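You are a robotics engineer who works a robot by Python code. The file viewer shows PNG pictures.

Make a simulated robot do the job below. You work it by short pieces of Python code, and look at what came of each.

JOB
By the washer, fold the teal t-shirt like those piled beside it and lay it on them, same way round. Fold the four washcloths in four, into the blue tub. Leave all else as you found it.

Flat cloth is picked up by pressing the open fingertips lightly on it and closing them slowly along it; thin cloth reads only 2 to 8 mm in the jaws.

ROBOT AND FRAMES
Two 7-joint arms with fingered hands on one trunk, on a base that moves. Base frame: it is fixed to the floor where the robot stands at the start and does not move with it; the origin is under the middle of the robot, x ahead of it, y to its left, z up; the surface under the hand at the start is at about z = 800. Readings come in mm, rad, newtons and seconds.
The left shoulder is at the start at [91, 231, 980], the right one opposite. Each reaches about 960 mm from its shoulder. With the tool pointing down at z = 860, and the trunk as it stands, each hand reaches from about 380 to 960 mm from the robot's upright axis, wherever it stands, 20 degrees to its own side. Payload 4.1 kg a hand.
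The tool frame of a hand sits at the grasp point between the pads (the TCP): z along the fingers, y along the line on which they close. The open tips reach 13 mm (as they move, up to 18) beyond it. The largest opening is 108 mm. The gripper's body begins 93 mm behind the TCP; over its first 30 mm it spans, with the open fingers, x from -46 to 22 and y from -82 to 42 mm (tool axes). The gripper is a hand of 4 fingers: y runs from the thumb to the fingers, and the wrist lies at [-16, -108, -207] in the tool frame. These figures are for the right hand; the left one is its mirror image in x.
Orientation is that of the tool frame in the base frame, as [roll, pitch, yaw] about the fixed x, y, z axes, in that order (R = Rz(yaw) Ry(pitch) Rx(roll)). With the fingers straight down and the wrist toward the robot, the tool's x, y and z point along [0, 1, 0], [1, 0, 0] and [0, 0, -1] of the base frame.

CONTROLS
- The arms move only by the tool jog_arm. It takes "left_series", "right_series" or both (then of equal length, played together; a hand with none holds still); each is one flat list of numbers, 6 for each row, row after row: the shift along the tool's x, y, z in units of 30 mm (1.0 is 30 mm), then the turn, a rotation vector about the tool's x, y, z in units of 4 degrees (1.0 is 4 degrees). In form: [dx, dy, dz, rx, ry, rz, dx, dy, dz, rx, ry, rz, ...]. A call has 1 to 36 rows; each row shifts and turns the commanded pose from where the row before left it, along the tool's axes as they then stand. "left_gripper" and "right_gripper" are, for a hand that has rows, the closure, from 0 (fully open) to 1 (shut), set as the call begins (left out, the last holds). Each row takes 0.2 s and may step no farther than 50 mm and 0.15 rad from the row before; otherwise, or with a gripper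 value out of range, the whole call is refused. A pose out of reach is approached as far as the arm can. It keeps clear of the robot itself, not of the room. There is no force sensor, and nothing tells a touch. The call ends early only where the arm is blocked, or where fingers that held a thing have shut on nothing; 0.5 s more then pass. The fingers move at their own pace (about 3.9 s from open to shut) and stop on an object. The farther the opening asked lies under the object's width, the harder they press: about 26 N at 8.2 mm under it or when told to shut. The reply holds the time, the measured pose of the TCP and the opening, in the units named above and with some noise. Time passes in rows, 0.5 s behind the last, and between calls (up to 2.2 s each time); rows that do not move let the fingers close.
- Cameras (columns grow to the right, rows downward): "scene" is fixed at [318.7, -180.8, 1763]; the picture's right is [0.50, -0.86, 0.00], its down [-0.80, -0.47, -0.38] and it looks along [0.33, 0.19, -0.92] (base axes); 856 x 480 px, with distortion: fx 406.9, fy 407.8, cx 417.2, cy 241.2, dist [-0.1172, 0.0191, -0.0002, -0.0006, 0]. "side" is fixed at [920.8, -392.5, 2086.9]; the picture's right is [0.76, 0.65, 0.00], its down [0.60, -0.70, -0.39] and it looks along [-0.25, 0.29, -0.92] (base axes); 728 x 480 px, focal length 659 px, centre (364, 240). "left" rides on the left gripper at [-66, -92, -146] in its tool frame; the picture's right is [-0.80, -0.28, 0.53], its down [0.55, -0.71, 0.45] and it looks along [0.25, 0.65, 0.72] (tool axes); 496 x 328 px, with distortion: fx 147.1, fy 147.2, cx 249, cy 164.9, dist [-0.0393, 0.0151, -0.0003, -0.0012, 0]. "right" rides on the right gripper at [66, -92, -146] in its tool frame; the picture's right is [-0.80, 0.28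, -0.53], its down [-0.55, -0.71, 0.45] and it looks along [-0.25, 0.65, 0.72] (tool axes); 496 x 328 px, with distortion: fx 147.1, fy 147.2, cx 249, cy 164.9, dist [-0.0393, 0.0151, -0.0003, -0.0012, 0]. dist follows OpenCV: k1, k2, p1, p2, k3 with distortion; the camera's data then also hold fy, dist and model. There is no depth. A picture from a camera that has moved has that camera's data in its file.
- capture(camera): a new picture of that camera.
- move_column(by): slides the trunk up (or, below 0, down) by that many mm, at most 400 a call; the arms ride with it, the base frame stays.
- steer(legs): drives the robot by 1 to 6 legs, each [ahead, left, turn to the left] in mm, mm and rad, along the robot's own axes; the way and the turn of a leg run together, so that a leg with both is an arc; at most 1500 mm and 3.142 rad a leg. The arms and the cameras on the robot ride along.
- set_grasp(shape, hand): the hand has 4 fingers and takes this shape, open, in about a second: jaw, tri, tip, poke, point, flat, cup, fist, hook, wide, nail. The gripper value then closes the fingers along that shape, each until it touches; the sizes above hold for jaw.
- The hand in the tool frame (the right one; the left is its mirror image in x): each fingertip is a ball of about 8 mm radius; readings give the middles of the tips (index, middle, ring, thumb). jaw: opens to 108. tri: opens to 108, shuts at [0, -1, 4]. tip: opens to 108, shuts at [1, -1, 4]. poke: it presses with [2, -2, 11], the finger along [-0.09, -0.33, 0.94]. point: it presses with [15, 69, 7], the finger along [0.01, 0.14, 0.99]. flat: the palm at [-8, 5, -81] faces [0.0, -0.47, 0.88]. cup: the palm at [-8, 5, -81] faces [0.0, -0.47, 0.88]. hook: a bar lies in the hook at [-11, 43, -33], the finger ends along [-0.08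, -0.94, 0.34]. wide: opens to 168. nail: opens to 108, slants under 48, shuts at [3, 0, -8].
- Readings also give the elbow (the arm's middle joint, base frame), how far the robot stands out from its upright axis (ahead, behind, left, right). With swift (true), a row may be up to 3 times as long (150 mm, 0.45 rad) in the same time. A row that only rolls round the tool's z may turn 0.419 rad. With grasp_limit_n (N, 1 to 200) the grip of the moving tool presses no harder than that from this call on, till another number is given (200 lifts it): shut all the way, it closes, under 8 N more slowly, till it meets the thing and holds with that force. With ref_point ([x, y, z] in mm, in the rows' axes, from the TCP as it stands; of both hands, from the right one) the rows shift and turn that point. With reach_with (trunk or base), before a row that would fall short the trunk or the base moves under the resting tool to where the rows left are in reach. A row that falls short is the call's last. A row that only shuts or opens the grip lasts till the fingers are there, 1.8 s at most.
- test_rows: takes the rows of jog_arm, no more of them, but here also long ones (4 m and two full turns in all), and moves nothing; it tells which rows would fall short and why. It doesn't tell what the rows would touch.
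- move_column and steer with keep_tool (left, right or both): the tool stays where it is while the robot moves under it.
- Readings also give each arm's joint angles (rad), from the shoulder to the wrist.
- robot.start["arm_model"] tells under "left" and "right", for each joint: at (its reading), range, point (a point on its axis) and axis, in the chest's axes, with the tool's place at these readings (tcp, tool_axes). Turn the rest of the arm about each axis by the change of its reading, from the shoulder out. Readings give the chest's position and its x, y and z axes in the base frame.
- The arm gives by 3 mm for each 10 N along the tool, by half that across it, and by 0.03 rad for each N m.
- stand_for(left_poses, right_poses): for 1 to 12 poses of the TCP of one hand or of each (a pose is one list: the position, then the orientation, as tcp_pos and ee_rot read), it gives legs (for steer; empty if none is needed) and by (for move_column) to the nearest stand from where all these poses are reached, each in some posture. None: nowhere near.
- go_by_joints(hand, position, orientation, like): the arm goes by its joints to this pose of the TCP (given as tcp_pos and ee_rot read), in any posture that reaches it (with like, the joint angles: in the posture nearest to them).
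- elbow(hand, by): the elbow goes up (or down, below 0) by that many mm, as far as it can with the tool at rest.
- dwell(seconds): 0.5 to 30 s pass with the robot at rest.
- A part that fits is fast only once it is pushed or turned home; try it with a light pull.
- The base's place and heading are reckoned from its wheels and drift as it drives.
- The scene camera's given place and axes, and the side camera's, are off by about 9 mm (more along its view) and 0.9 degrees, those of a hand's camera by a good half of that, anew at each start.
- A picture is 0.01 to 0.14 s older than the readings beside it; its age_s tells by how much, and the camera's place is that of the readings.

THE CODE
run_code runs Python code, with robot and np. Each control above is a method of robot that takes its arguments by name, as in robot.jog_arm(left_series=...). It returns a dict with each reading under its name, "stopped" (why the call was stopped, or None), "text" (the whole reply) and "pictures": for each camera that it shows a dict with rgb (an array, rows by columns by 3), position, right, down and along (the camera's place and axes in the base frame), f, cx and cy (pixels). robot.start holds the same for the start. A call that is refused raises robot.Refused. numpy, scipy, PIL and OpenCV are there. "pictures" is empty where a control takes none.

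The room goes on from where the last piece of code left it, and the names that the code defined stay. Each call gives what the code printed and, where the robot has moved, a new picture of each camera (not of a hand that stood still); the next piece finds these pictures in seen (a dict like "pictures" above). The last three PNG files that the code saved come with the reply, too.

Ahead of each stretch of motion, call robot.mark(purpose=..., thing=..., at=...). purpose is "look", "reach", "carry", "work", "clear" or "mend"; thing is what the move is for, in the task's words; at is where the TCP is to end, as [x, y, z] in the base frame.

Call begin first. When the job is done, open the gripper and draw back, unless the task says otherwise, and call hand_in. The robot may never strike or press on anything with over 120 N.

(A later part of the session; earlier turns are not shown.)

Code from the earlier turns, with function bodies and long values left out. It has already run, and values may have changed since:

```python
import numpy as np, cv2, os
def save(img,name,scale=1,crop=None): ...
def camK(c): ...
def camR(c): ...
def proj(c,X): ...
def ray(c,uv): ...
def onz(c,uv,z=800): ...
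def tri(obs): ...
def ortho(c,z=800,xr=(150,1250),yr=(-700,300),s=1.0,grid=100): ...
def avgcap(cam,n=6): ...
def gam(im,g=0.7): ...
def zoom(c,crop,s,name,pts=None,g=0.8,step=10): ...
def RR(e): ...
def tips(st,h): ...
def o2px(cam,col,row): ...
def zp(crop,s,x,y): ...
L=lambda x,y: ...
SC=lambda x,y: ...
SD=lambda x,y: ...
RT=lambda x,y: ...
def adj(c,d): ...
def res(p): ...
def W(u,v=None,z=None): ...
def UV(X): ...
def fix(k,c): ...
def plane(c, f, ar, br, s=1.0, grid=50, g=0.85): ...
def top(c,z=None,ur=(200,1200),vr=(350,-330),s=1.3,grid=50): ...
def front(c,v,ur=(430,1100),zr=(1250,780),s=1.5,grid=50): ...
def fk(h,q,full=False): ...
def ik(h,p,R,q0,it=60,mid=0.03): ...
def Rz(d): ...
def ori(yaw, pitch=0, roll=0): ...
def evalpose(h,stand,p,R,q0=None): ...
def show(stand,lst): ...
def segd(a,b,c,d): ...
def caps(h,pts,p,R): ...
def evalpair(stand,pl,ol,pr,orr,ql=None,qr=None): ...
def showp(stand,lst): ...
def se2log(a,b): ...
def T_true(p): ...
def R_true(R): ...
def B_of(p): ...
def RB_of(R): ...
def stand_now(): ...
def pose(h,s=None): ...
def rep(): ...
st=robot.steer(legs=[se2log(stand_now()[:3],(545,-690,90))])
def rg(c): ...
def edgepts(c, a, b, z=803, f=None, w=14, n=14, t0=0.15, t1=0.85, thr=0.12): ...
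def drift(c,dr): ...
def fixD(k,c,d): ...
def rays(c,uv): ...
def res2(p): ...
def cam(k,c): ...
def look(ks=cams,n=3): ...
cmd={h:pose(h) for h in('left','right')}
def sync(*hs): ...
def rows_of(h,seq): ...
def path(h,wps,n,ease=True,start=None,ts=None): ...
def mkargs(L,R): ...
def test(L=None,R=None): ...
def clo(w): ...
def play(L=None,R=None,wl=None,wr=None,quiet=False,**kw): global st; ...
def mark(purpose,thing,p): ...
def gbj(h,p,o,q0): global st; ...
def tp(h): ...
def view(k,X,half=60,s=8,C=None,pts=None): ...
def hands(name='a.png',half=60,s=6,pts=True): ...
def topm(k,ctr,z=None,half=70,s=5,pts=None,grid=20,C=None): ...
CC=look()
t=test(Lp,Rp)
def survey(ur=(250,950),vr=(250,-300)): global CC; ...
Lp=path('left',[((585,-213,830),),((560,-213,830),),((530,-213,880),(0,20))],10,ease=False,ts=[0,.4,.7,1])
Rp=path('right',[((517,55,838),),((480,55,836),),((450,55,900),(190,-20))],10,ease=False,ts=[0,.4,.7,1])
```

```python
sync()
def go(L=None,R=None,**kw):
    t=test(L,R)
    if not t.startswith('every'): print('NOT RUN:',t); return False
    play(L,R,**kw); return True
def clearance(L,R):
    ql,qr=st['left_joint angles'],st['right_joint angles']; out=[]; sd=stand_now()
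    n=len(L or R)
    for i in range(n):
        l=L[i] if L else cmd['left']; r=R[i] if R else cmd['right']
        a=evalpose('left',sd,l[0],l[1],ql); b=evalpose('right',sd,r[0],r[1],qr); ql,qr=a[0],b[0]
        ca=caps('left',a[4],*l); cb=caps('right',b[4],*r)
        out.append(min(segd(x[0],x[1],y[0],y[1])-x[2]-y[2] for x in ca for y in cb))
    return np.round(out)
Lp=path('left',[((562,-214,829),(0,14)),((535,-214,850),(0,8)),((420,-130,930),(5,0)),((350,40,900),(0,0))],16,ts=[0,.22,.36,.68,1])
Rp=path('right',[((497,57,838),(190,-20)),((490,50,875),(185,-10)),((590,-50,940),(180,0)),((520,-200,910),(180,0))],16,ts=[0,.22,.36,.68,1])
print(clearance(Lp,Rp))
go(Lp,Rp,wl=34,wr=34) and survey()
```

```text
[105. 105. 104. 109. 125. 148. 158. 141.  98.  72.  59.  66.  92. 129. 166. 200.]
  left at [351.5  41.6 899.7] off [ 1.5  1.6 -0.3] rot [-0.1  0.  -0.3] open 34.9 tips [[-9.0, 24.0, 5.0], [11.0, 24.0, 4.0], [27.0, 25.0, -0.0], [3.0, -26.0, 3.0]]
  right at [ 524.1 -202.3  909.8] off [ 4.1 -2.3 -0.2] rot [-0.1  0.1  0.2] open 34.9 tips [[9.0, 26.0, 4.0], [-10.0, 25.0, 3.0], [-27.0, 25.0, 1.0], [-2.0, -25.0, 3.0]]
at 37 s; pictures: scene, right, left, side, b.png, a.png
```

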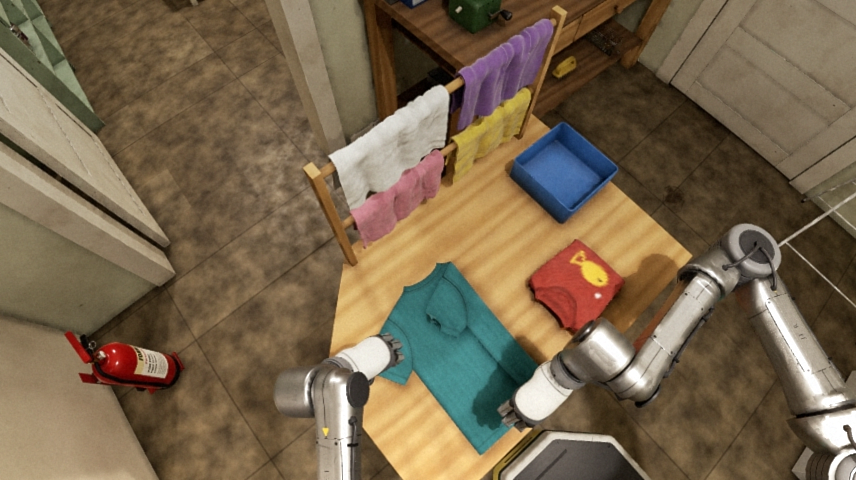

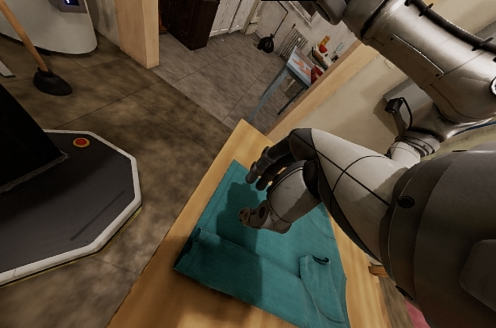

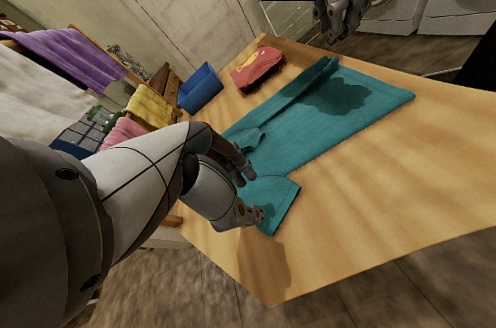

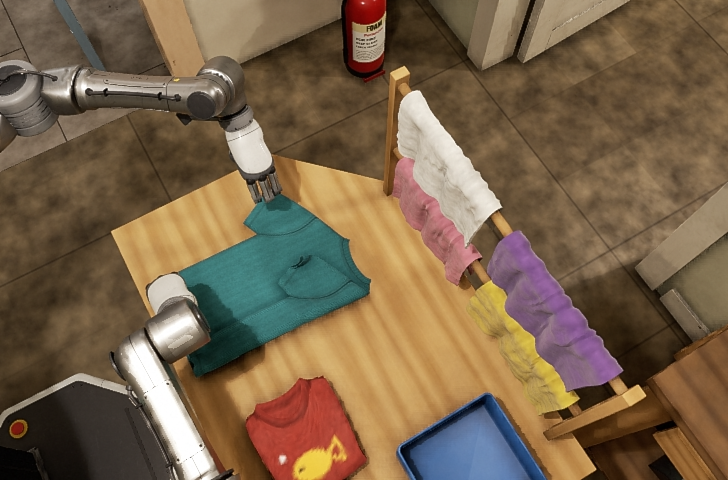

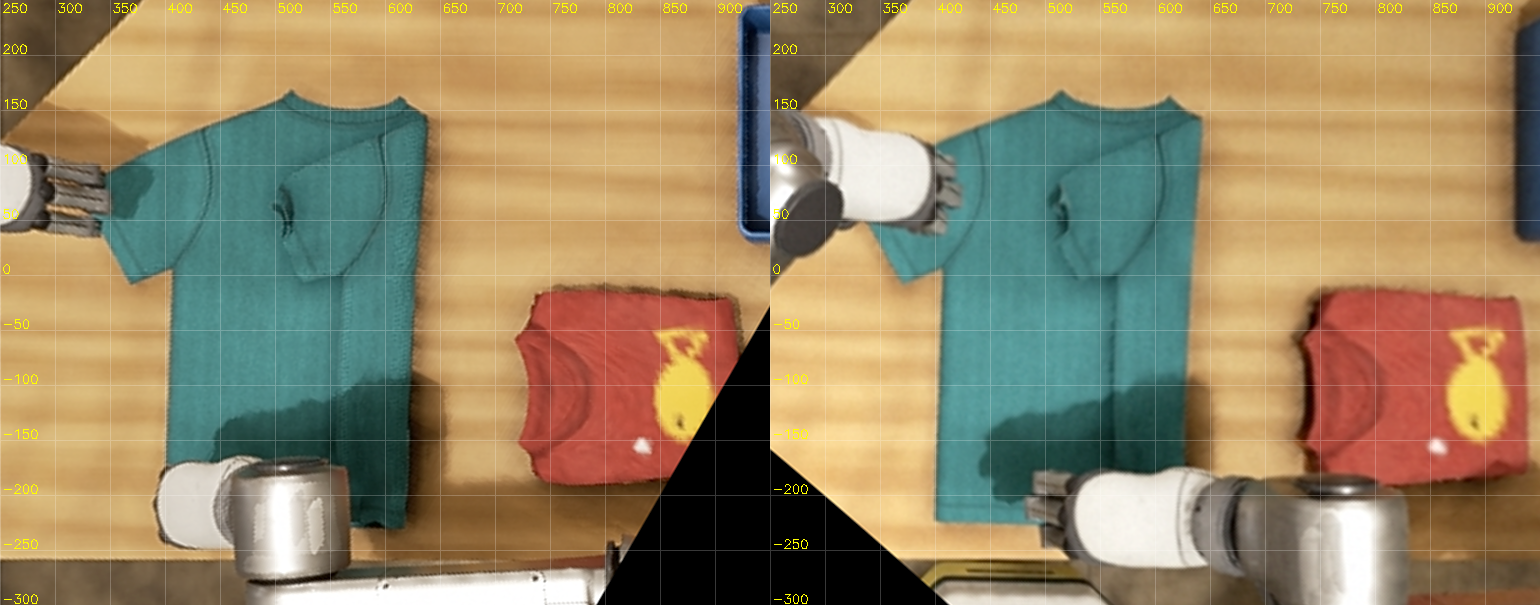

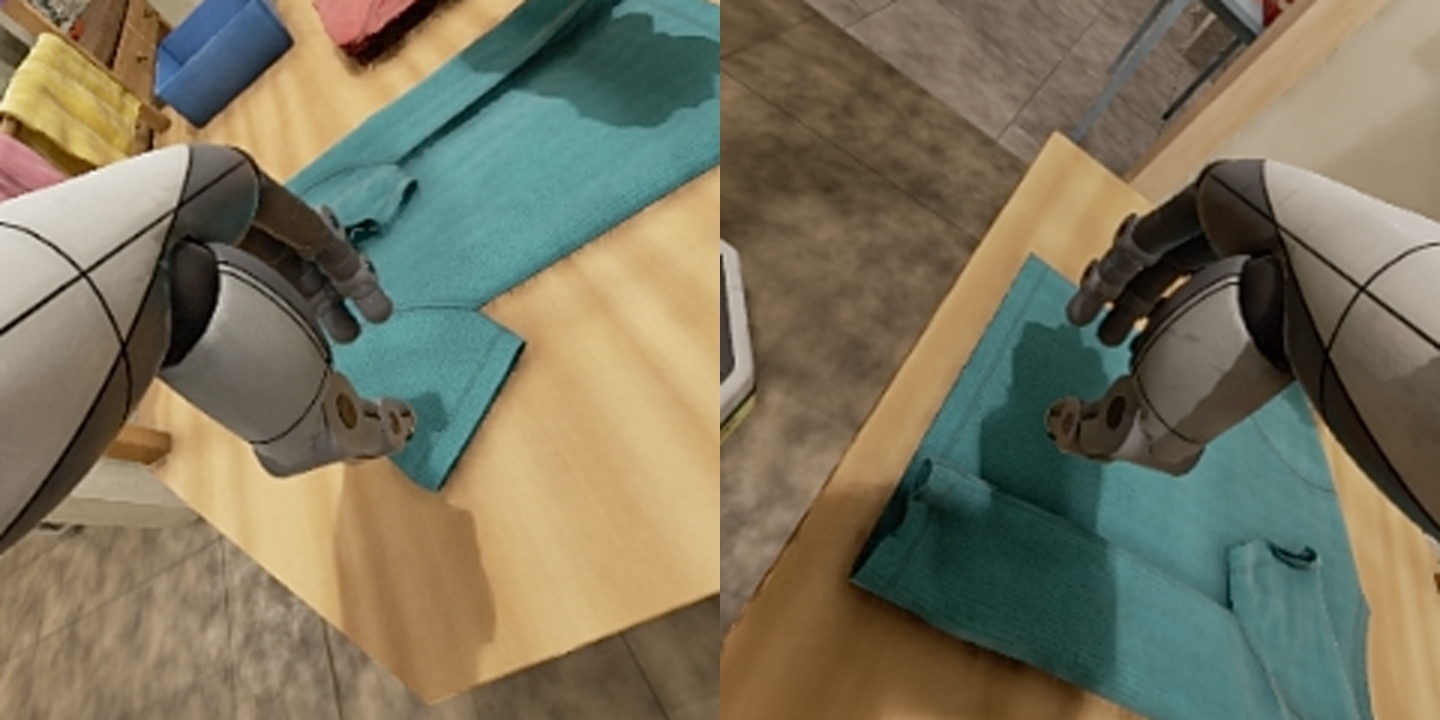

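```python
sync()
zoom(CC['right'],(160,150,360,328),6,'a.png',g=0.55,step=20)
zoom(CC['left'],(220,30,420,240),6,'c.png',g=0.6,step=20)
save(np.hstack([top(CC[k],806,(300,680),(200,-260),2.0,20) for k in('scene','right')]),'b.png')
```

```text
at 37 s; pictures: a.png, c.png, b.png
```

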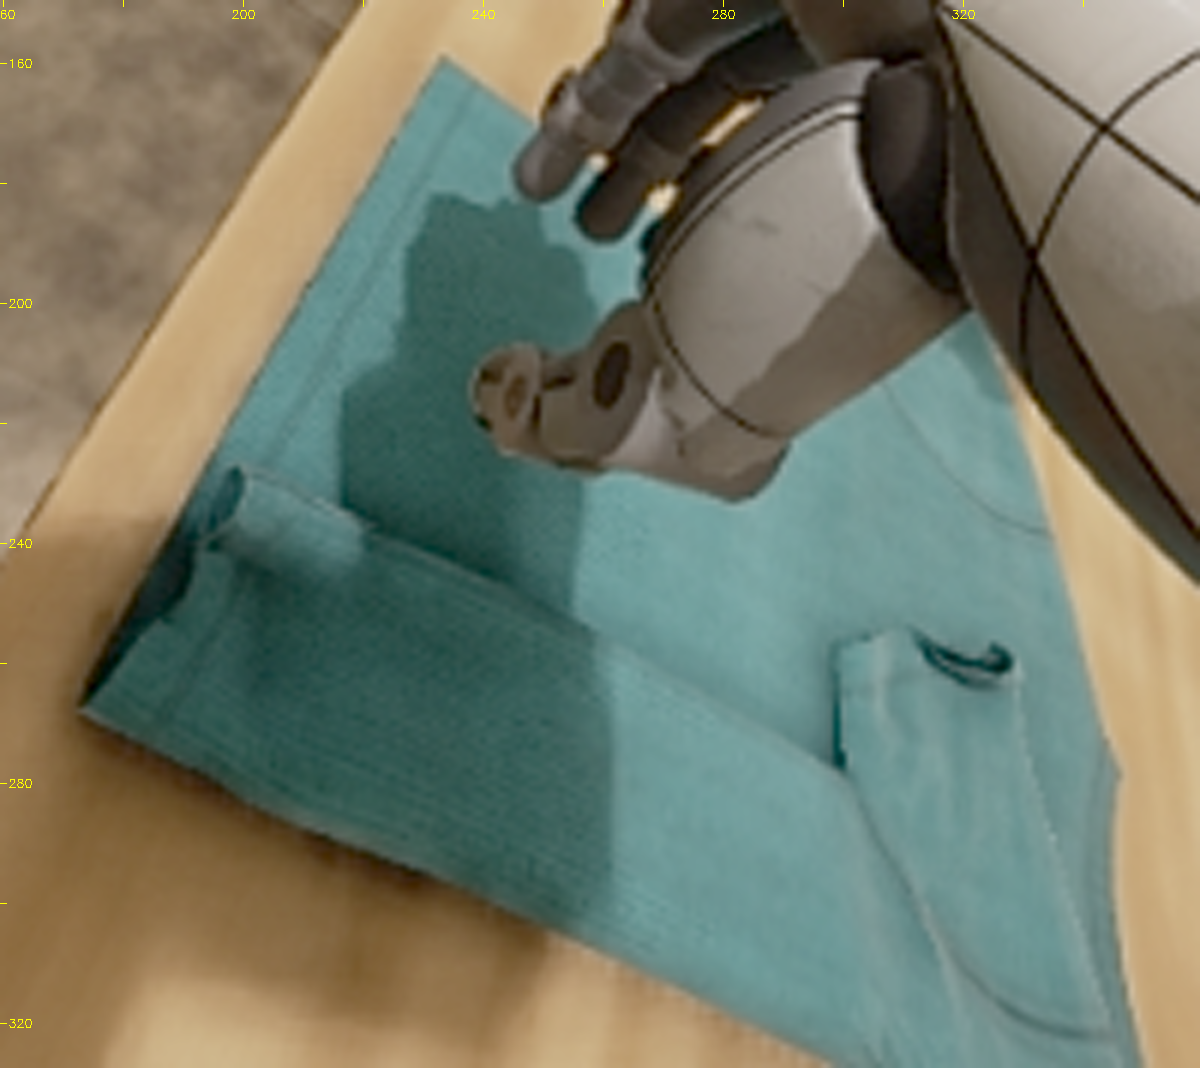

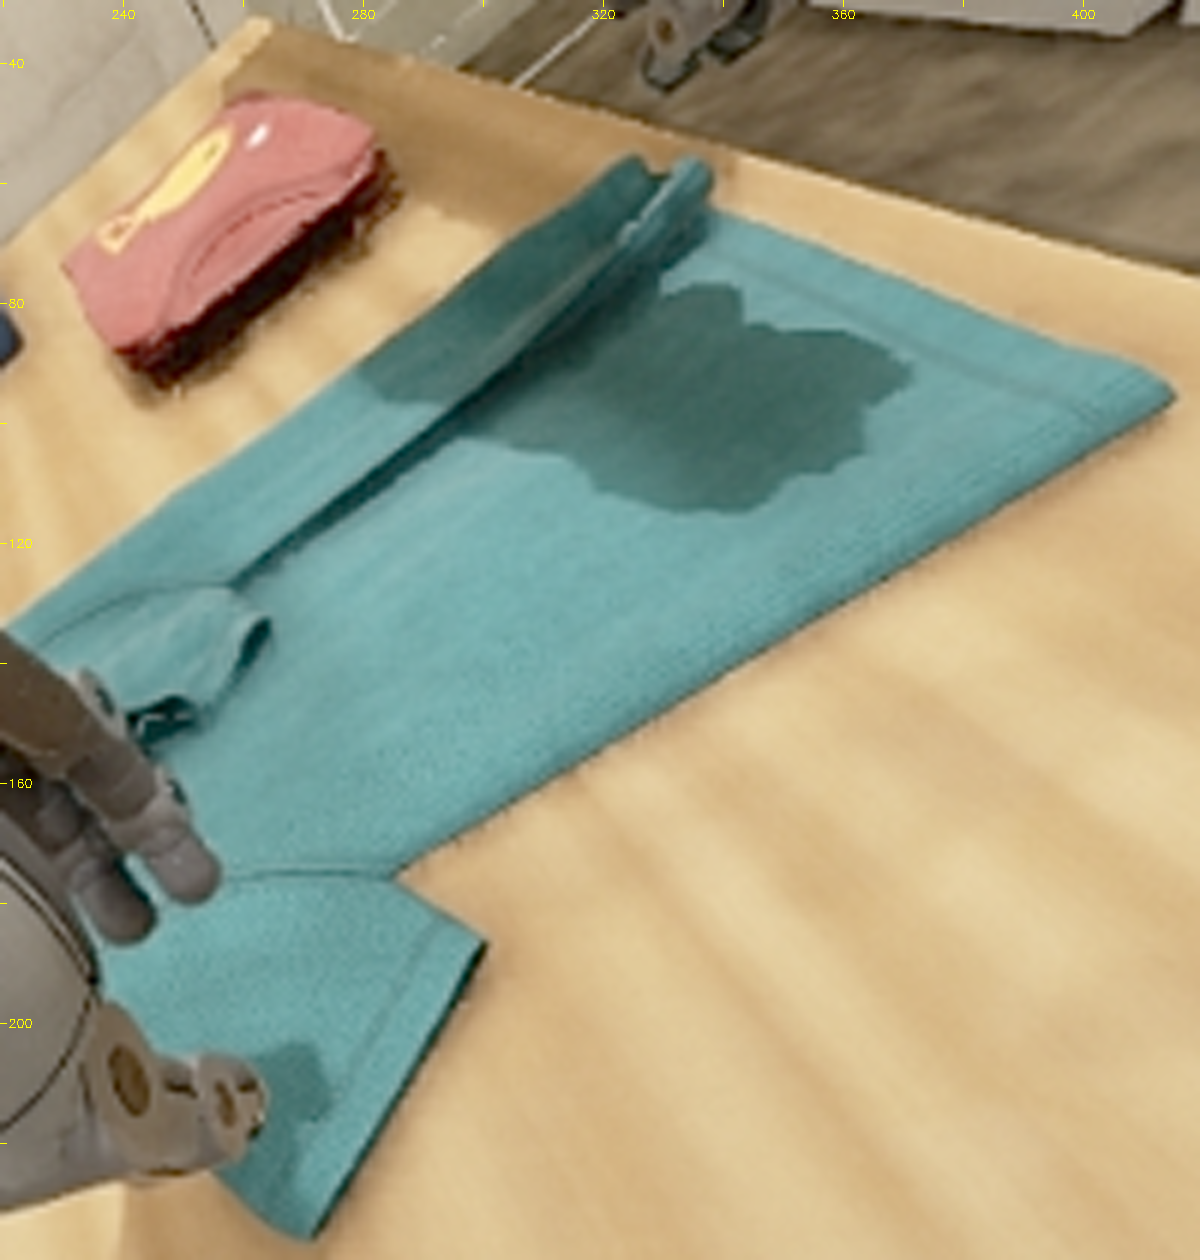

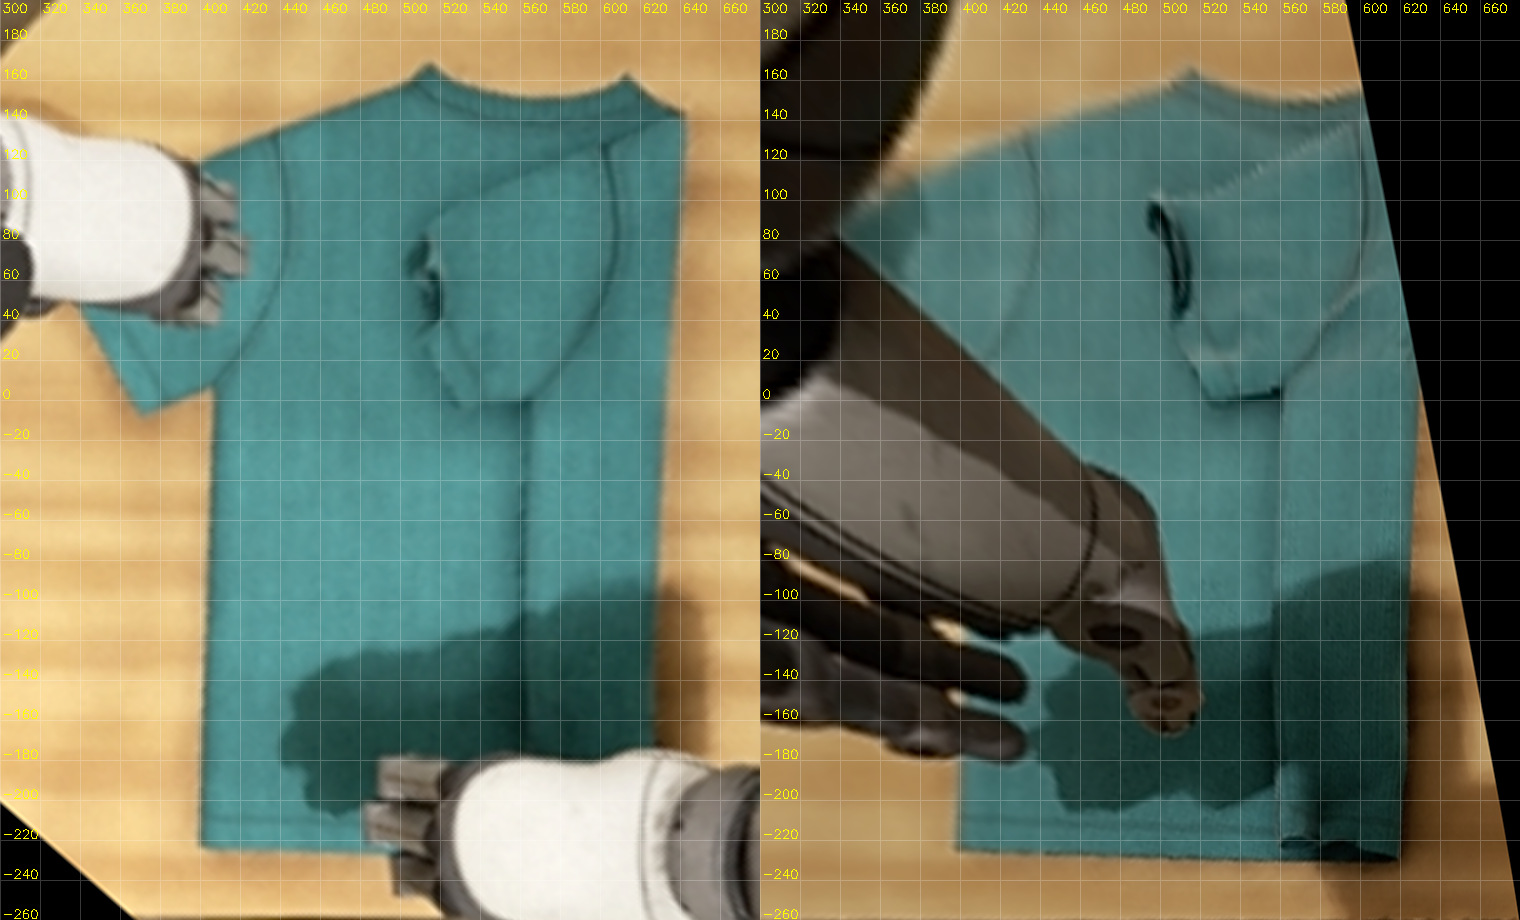

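```python
mark('reach','teal t-shirt',(351,58,812))
Lp=path('left',[((351,57,830),(0,4)),((351,58,811.5),)],9,ts=[0,.62,1]); Rp=path('right',[((440,-208,870),),((419,-210,830),),((418,-210,811.5),)],9,ts=[0,.35,.62,1])
go(Lp,Rp); CC=look(['left','right']); hands(half=50,s=7)
save(np.hstack([topm('left',(350,40),804,pts=tp('left')),topm('right',(420,-200),804,pts=tp('right'))]),'b.png')
```

```text
left at [350.5  58.8 815.4] off [-0.5  0.8  3.9] rot [0.3 0.3 0.2] open 35.2 tips [[-9.0, 24.0, 5.0], [11.0, 24.0, 4.0], [27.0, 25.0, -0.0], [2.0, -25.0, 3.0]]
  right at [ 417.9 -210.3  814.2] off [-0.1 -0.3  2.7] rot [ 0.1 -0.1 -0.1] open 35.8 tips [[9.0, 26.0, 4.0], [-10.0, 25.0, 3.0], [-27.0, 25.0, 1.0], [-2.0, -26.0, 3.0]]
at 40 s; pictures: scene, right, left, side, a.png, b.png
```

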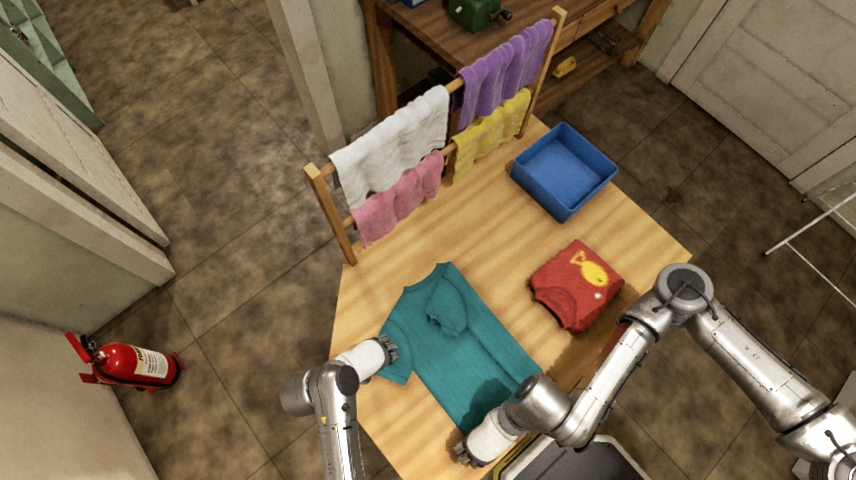

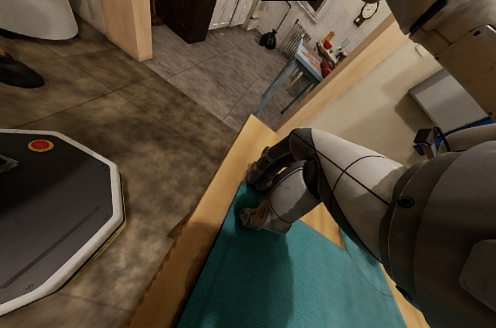

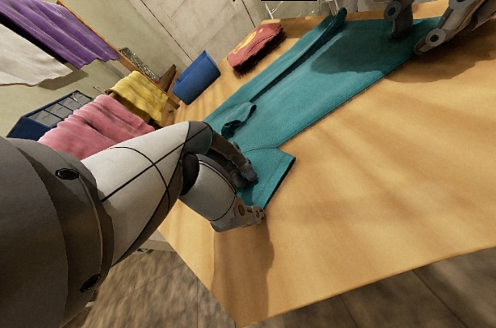

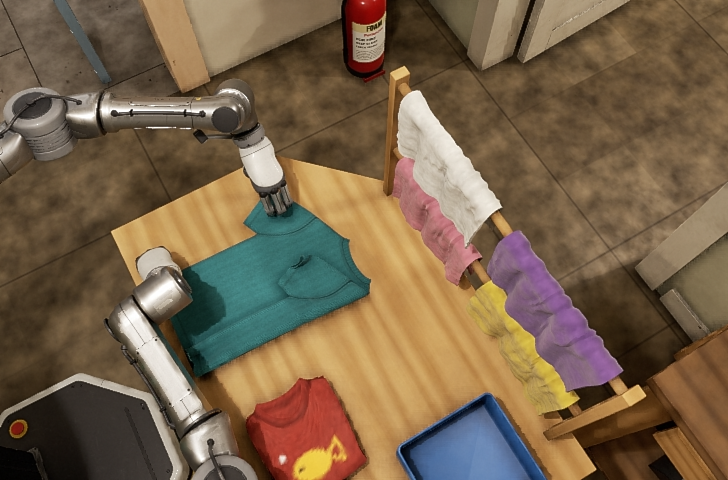

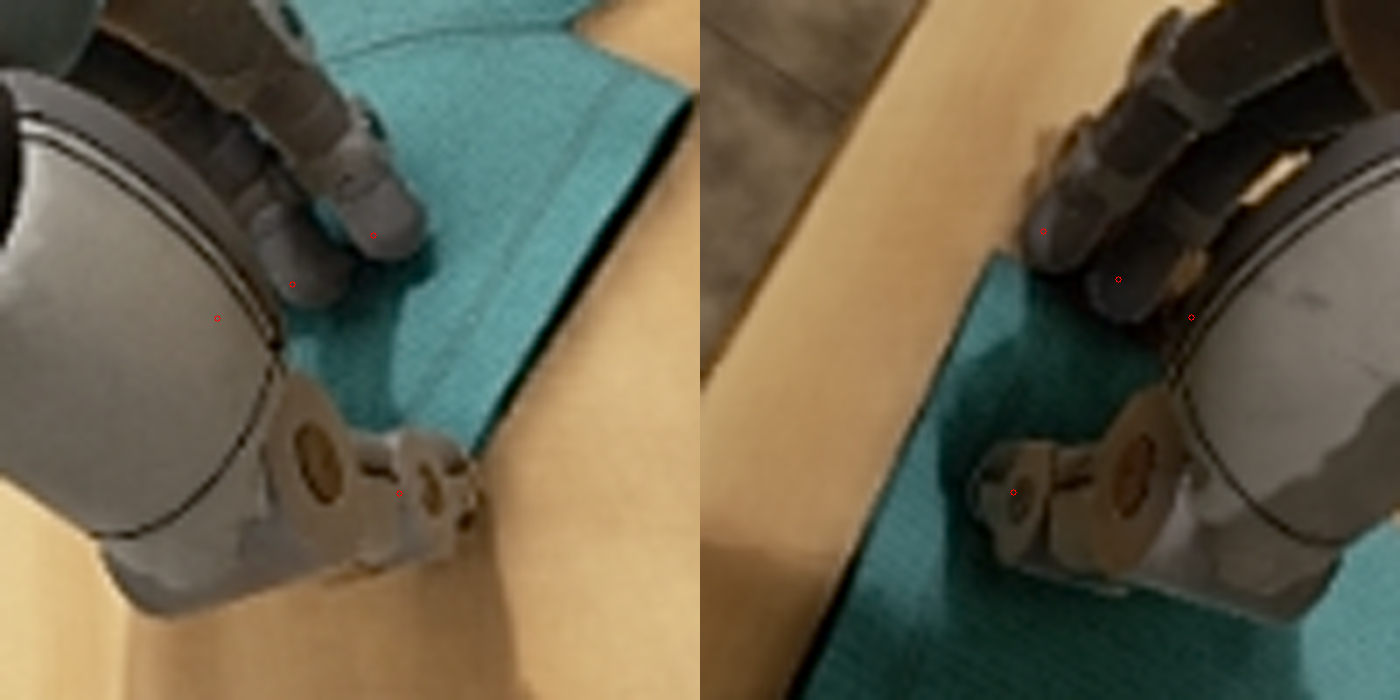

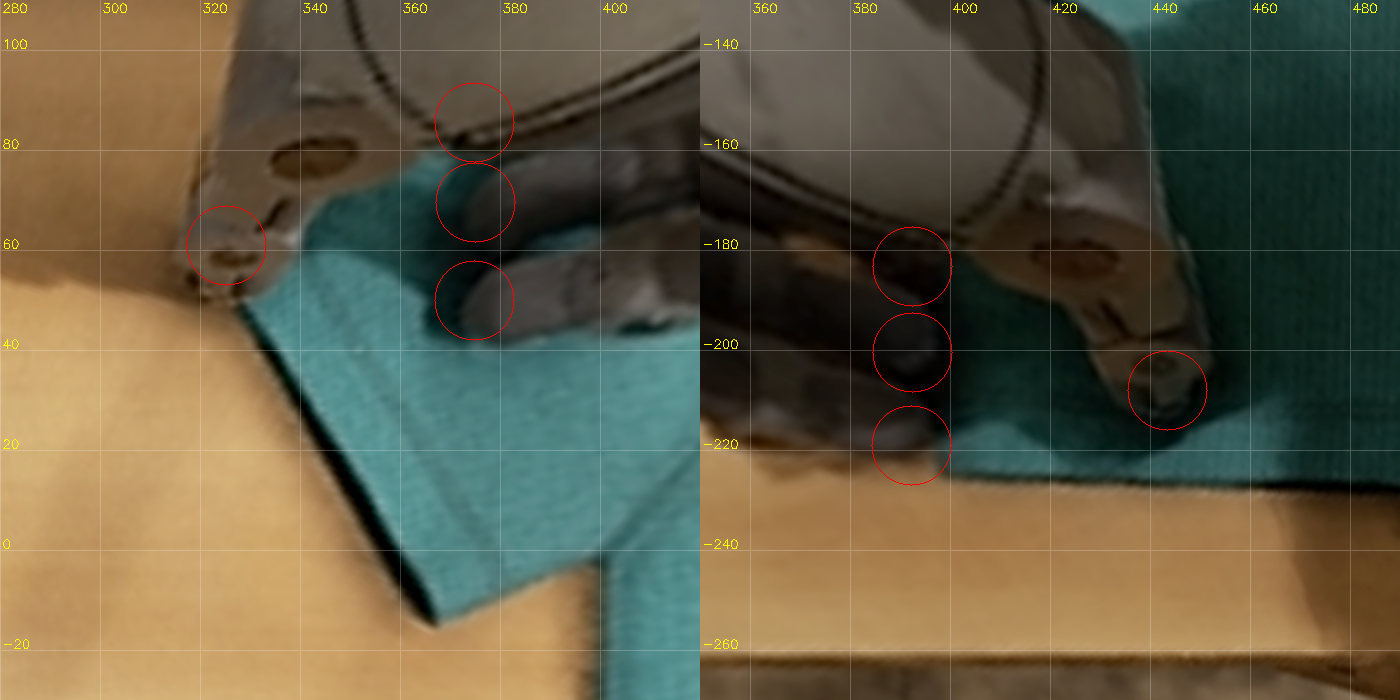

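```python
mark('work','teal t-shirt',(570,55,850))
Lp=path('left',[((371,58,812),)],5,ease=False); Rp=path('right',[((433,-210,811.5),)],5,ease=False)
Lp+=[Lp[-1]]*3; Rp+=[Rp[-1]]*3
go(Lp,Rp,wl=0,wr=0)
Lp=path('left',[((374,58,830),),((390,58,868),(0,0)),((458,57,905),(-3,-12)),((530,56,888),(-10,-22)),((568,55,852),(-15,-28))],15,ts=[0,.12,.27,.53,.78,1])
Rp=path('right',[((435,-210,822),),((441,-210,836),),((452,-210,846),(180,14)),((466,-210,842),(180,26)),((477,-210,831),(180,33))],15,ts=[0,.12,.27,.53,.78,1])
print(clearance(Lp,Rp))
go(Lp,Rp) and survey()
```

```text
left at [370.8  58.8 815.8] off [-0.2  0.8  3.8] rot [0.3 0.2 0.2] open 0.0 tips [[-8.0, 4.0, 5.0], [9.0, 3.0, 5.0], [27.0, 1.0, -0.0], [0.0, -12.0, 4.0]]
  right at [ 433. -210.  815.] off [0.  0.  3.5] rot [ 0.3 -0.1 -0. ] open 0.0 tips [[10.0, 4.0, 5.0], [-10.0, 3.0, 5.0], [-26.0, -0.0, 2.0], [1.0, -11.0, 5.0]]
[197. 197. 198. 200. 199. 197. 195. 189. 180. 169. 161. 154. 148. 142. 137.]
  left at [568.   55.6 852.1] off [0.  0.6 0.1] rot [0.3 0.2 0.2] open 0.0 tips [[-9.0, 3.0, 5.0], [8.0, 2.0, 6.0], [27.0, 1.0, -0.0], [-1.0, -10.0, 4.0]]
  right at [ 477.2 -210.7  831.5] off [ 0.2 -0.7  0.5] rot [ 0.2 -0.1  0.1] open 0.0 tips [[10.0, 4.0, 5.0], [-11.0, 3.0, 4.0], [-26.0, -0.0, 2.0], [1.0, -9.0, 5.0]]
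at 46 s; pictures: scene, right, left, side, b.png, a.png
```

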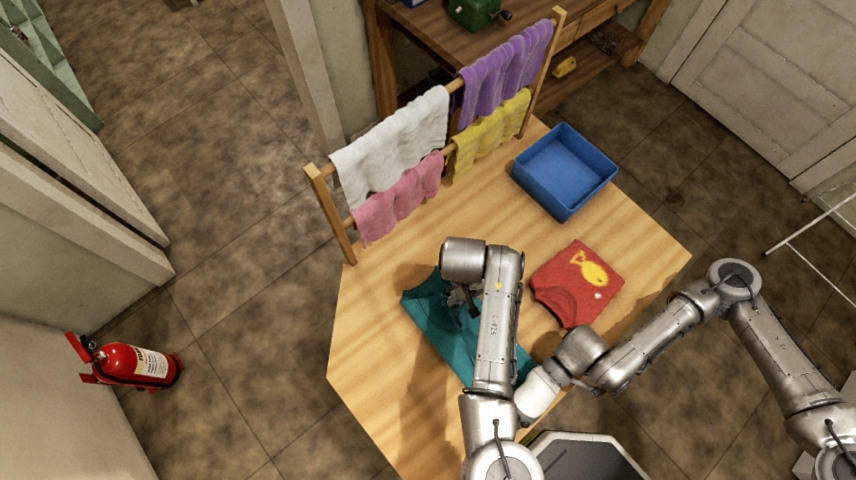

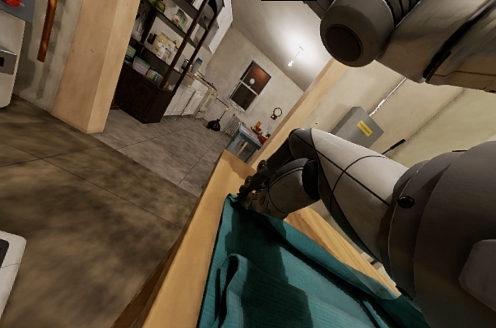

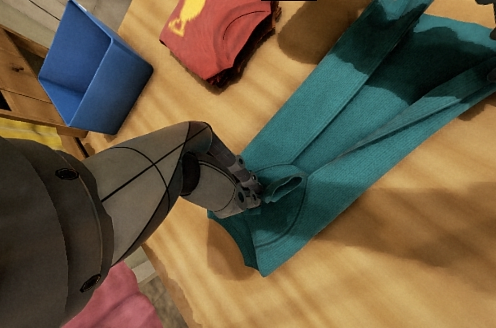

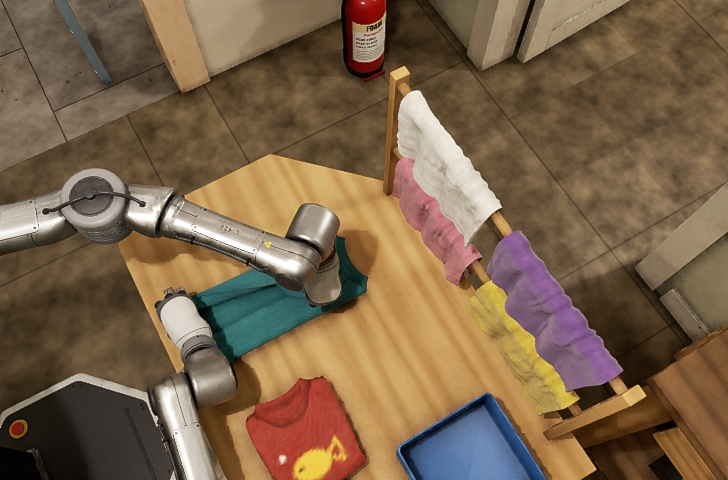

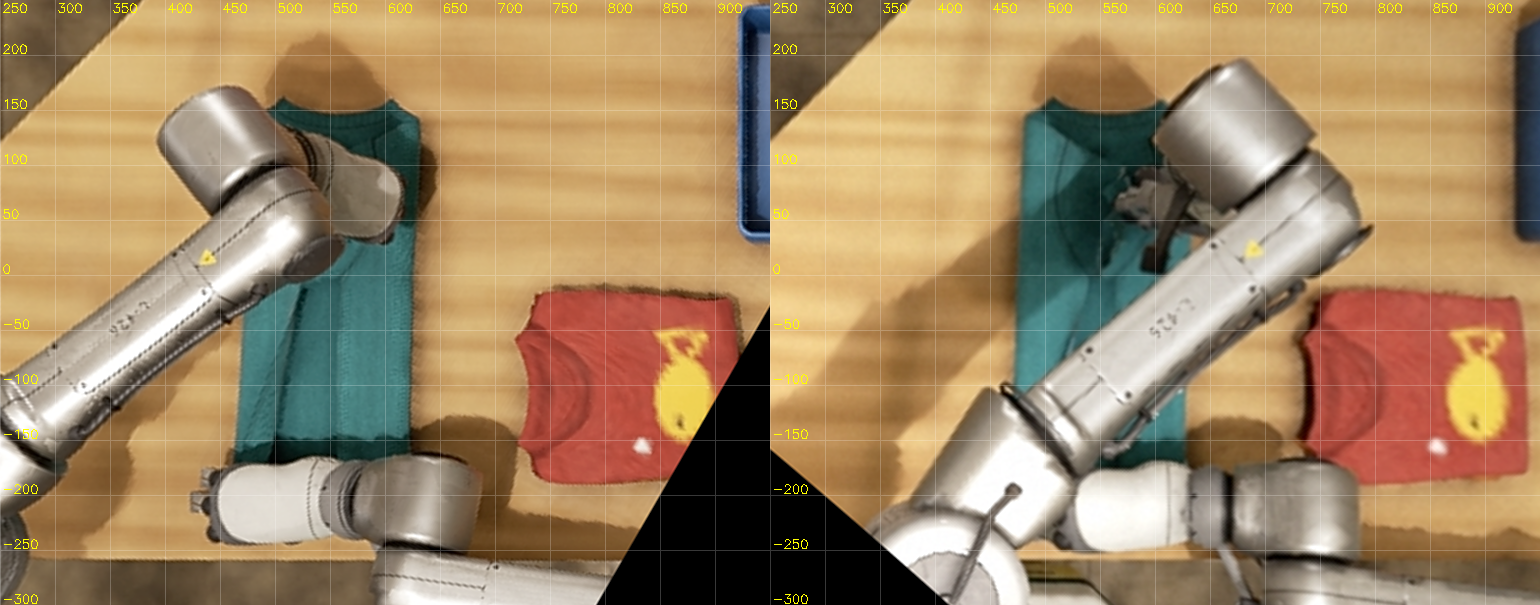

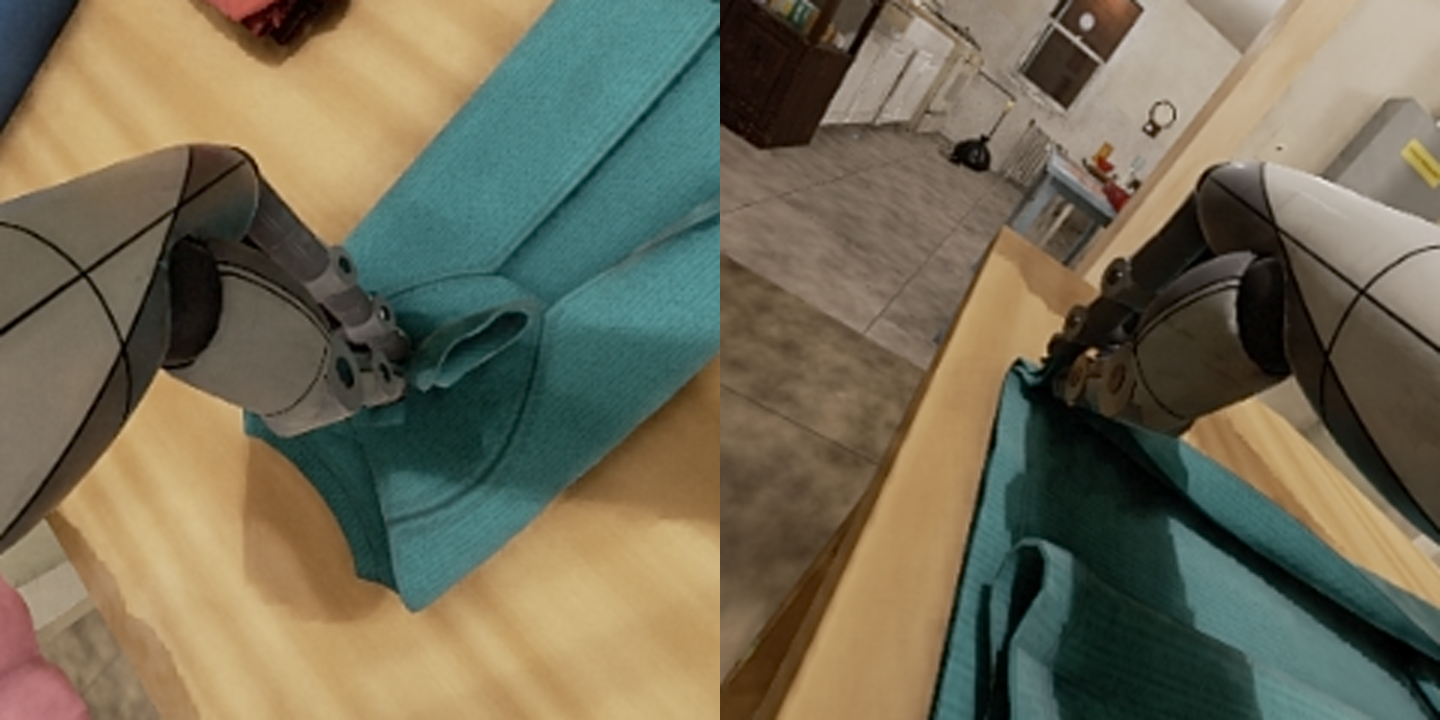

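```python
go(path('left',[((556,55,838),(-15,-30))],3),path('right',[((479,-210,828),)],3))
mark('clear','teal t-shirt',(520,-60,900))
Lp=path('left',[((566,55,836),),((592,55,838),(-10,-18)),((598,50,875),(-5,-8)),((490,-40,930),(20,0)),((430,-170,910),(40,0))],20,ts=[0,.2,.36,.48,.75,1],ease=False)
Rp=path('right',[((489,-210,828),(180,28)),((520,-210,826),(180,8)),((548,-210,852),(178,5)),((620,-200,910),(160,0)),((650,-200,910),(140,0))],20,ts=[0,.2,.36,.48,.75,1],ease=False)
print(clearance(Lp,Rp))
go(Lp,Rp,wl=36,wr=36) and survey()
save(np.hstack([top(CC[k],812,(400,700),(200,-260),2.0,20) for k in('scene','side')]),'c.png')
```

```text
left at [555.5  55.1 839. ] off [-0.5  0.1  1. ] rot [-0.   0.1  0.1] open 0.0 tips [[-9.0, 3.0, 5.0], [8.0, 2.0, 6.0], [27.0, 1.0, -0.0], [-1.0, -10.0, 4.0]]
  right at [ 479.7 -211.   828.3] off [ 0.7 -1.   0.3] rot [ 0.2 -0.   0.1] open 0.0 tips [[10.0, 4.0, 5.0], [-11.0, 3.0, 4.0], [-26.0, -0.0, 2.0], [1.0, -9.0, 5.0]]
[137. 135. 133. 131. 128. 125. 123. 136. 152. 153. 146. 141. 136. 127. 116. 110. 107. 109. 114. 122.]
  left at [ 429.8 -170.7  909.8] off [-0.2 -0.7 -0.2] rot [0.2 0.  0.1] open 35.5 tips [[-9.0, 26.0, 4.0], [10.0, 26.0, 4.0], [27.0, 26.0, -1.0], [2.0, -27.0, 4.0]]
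  right at [ 650.2 -201.1  910.4] off [ 0.2 -1.1  0.4] rot [-0.  -0.2 -0.2] open 36.5 tips [[8.0, 25.0, 6.0], [-9.0, 26.0, 4.0], [-27.0, 27.0, -0.0], [-2.0, -27.0, 2.0]]
at 54 s; pictures: scene, right, left, side, b.png, a.png, c.png
```

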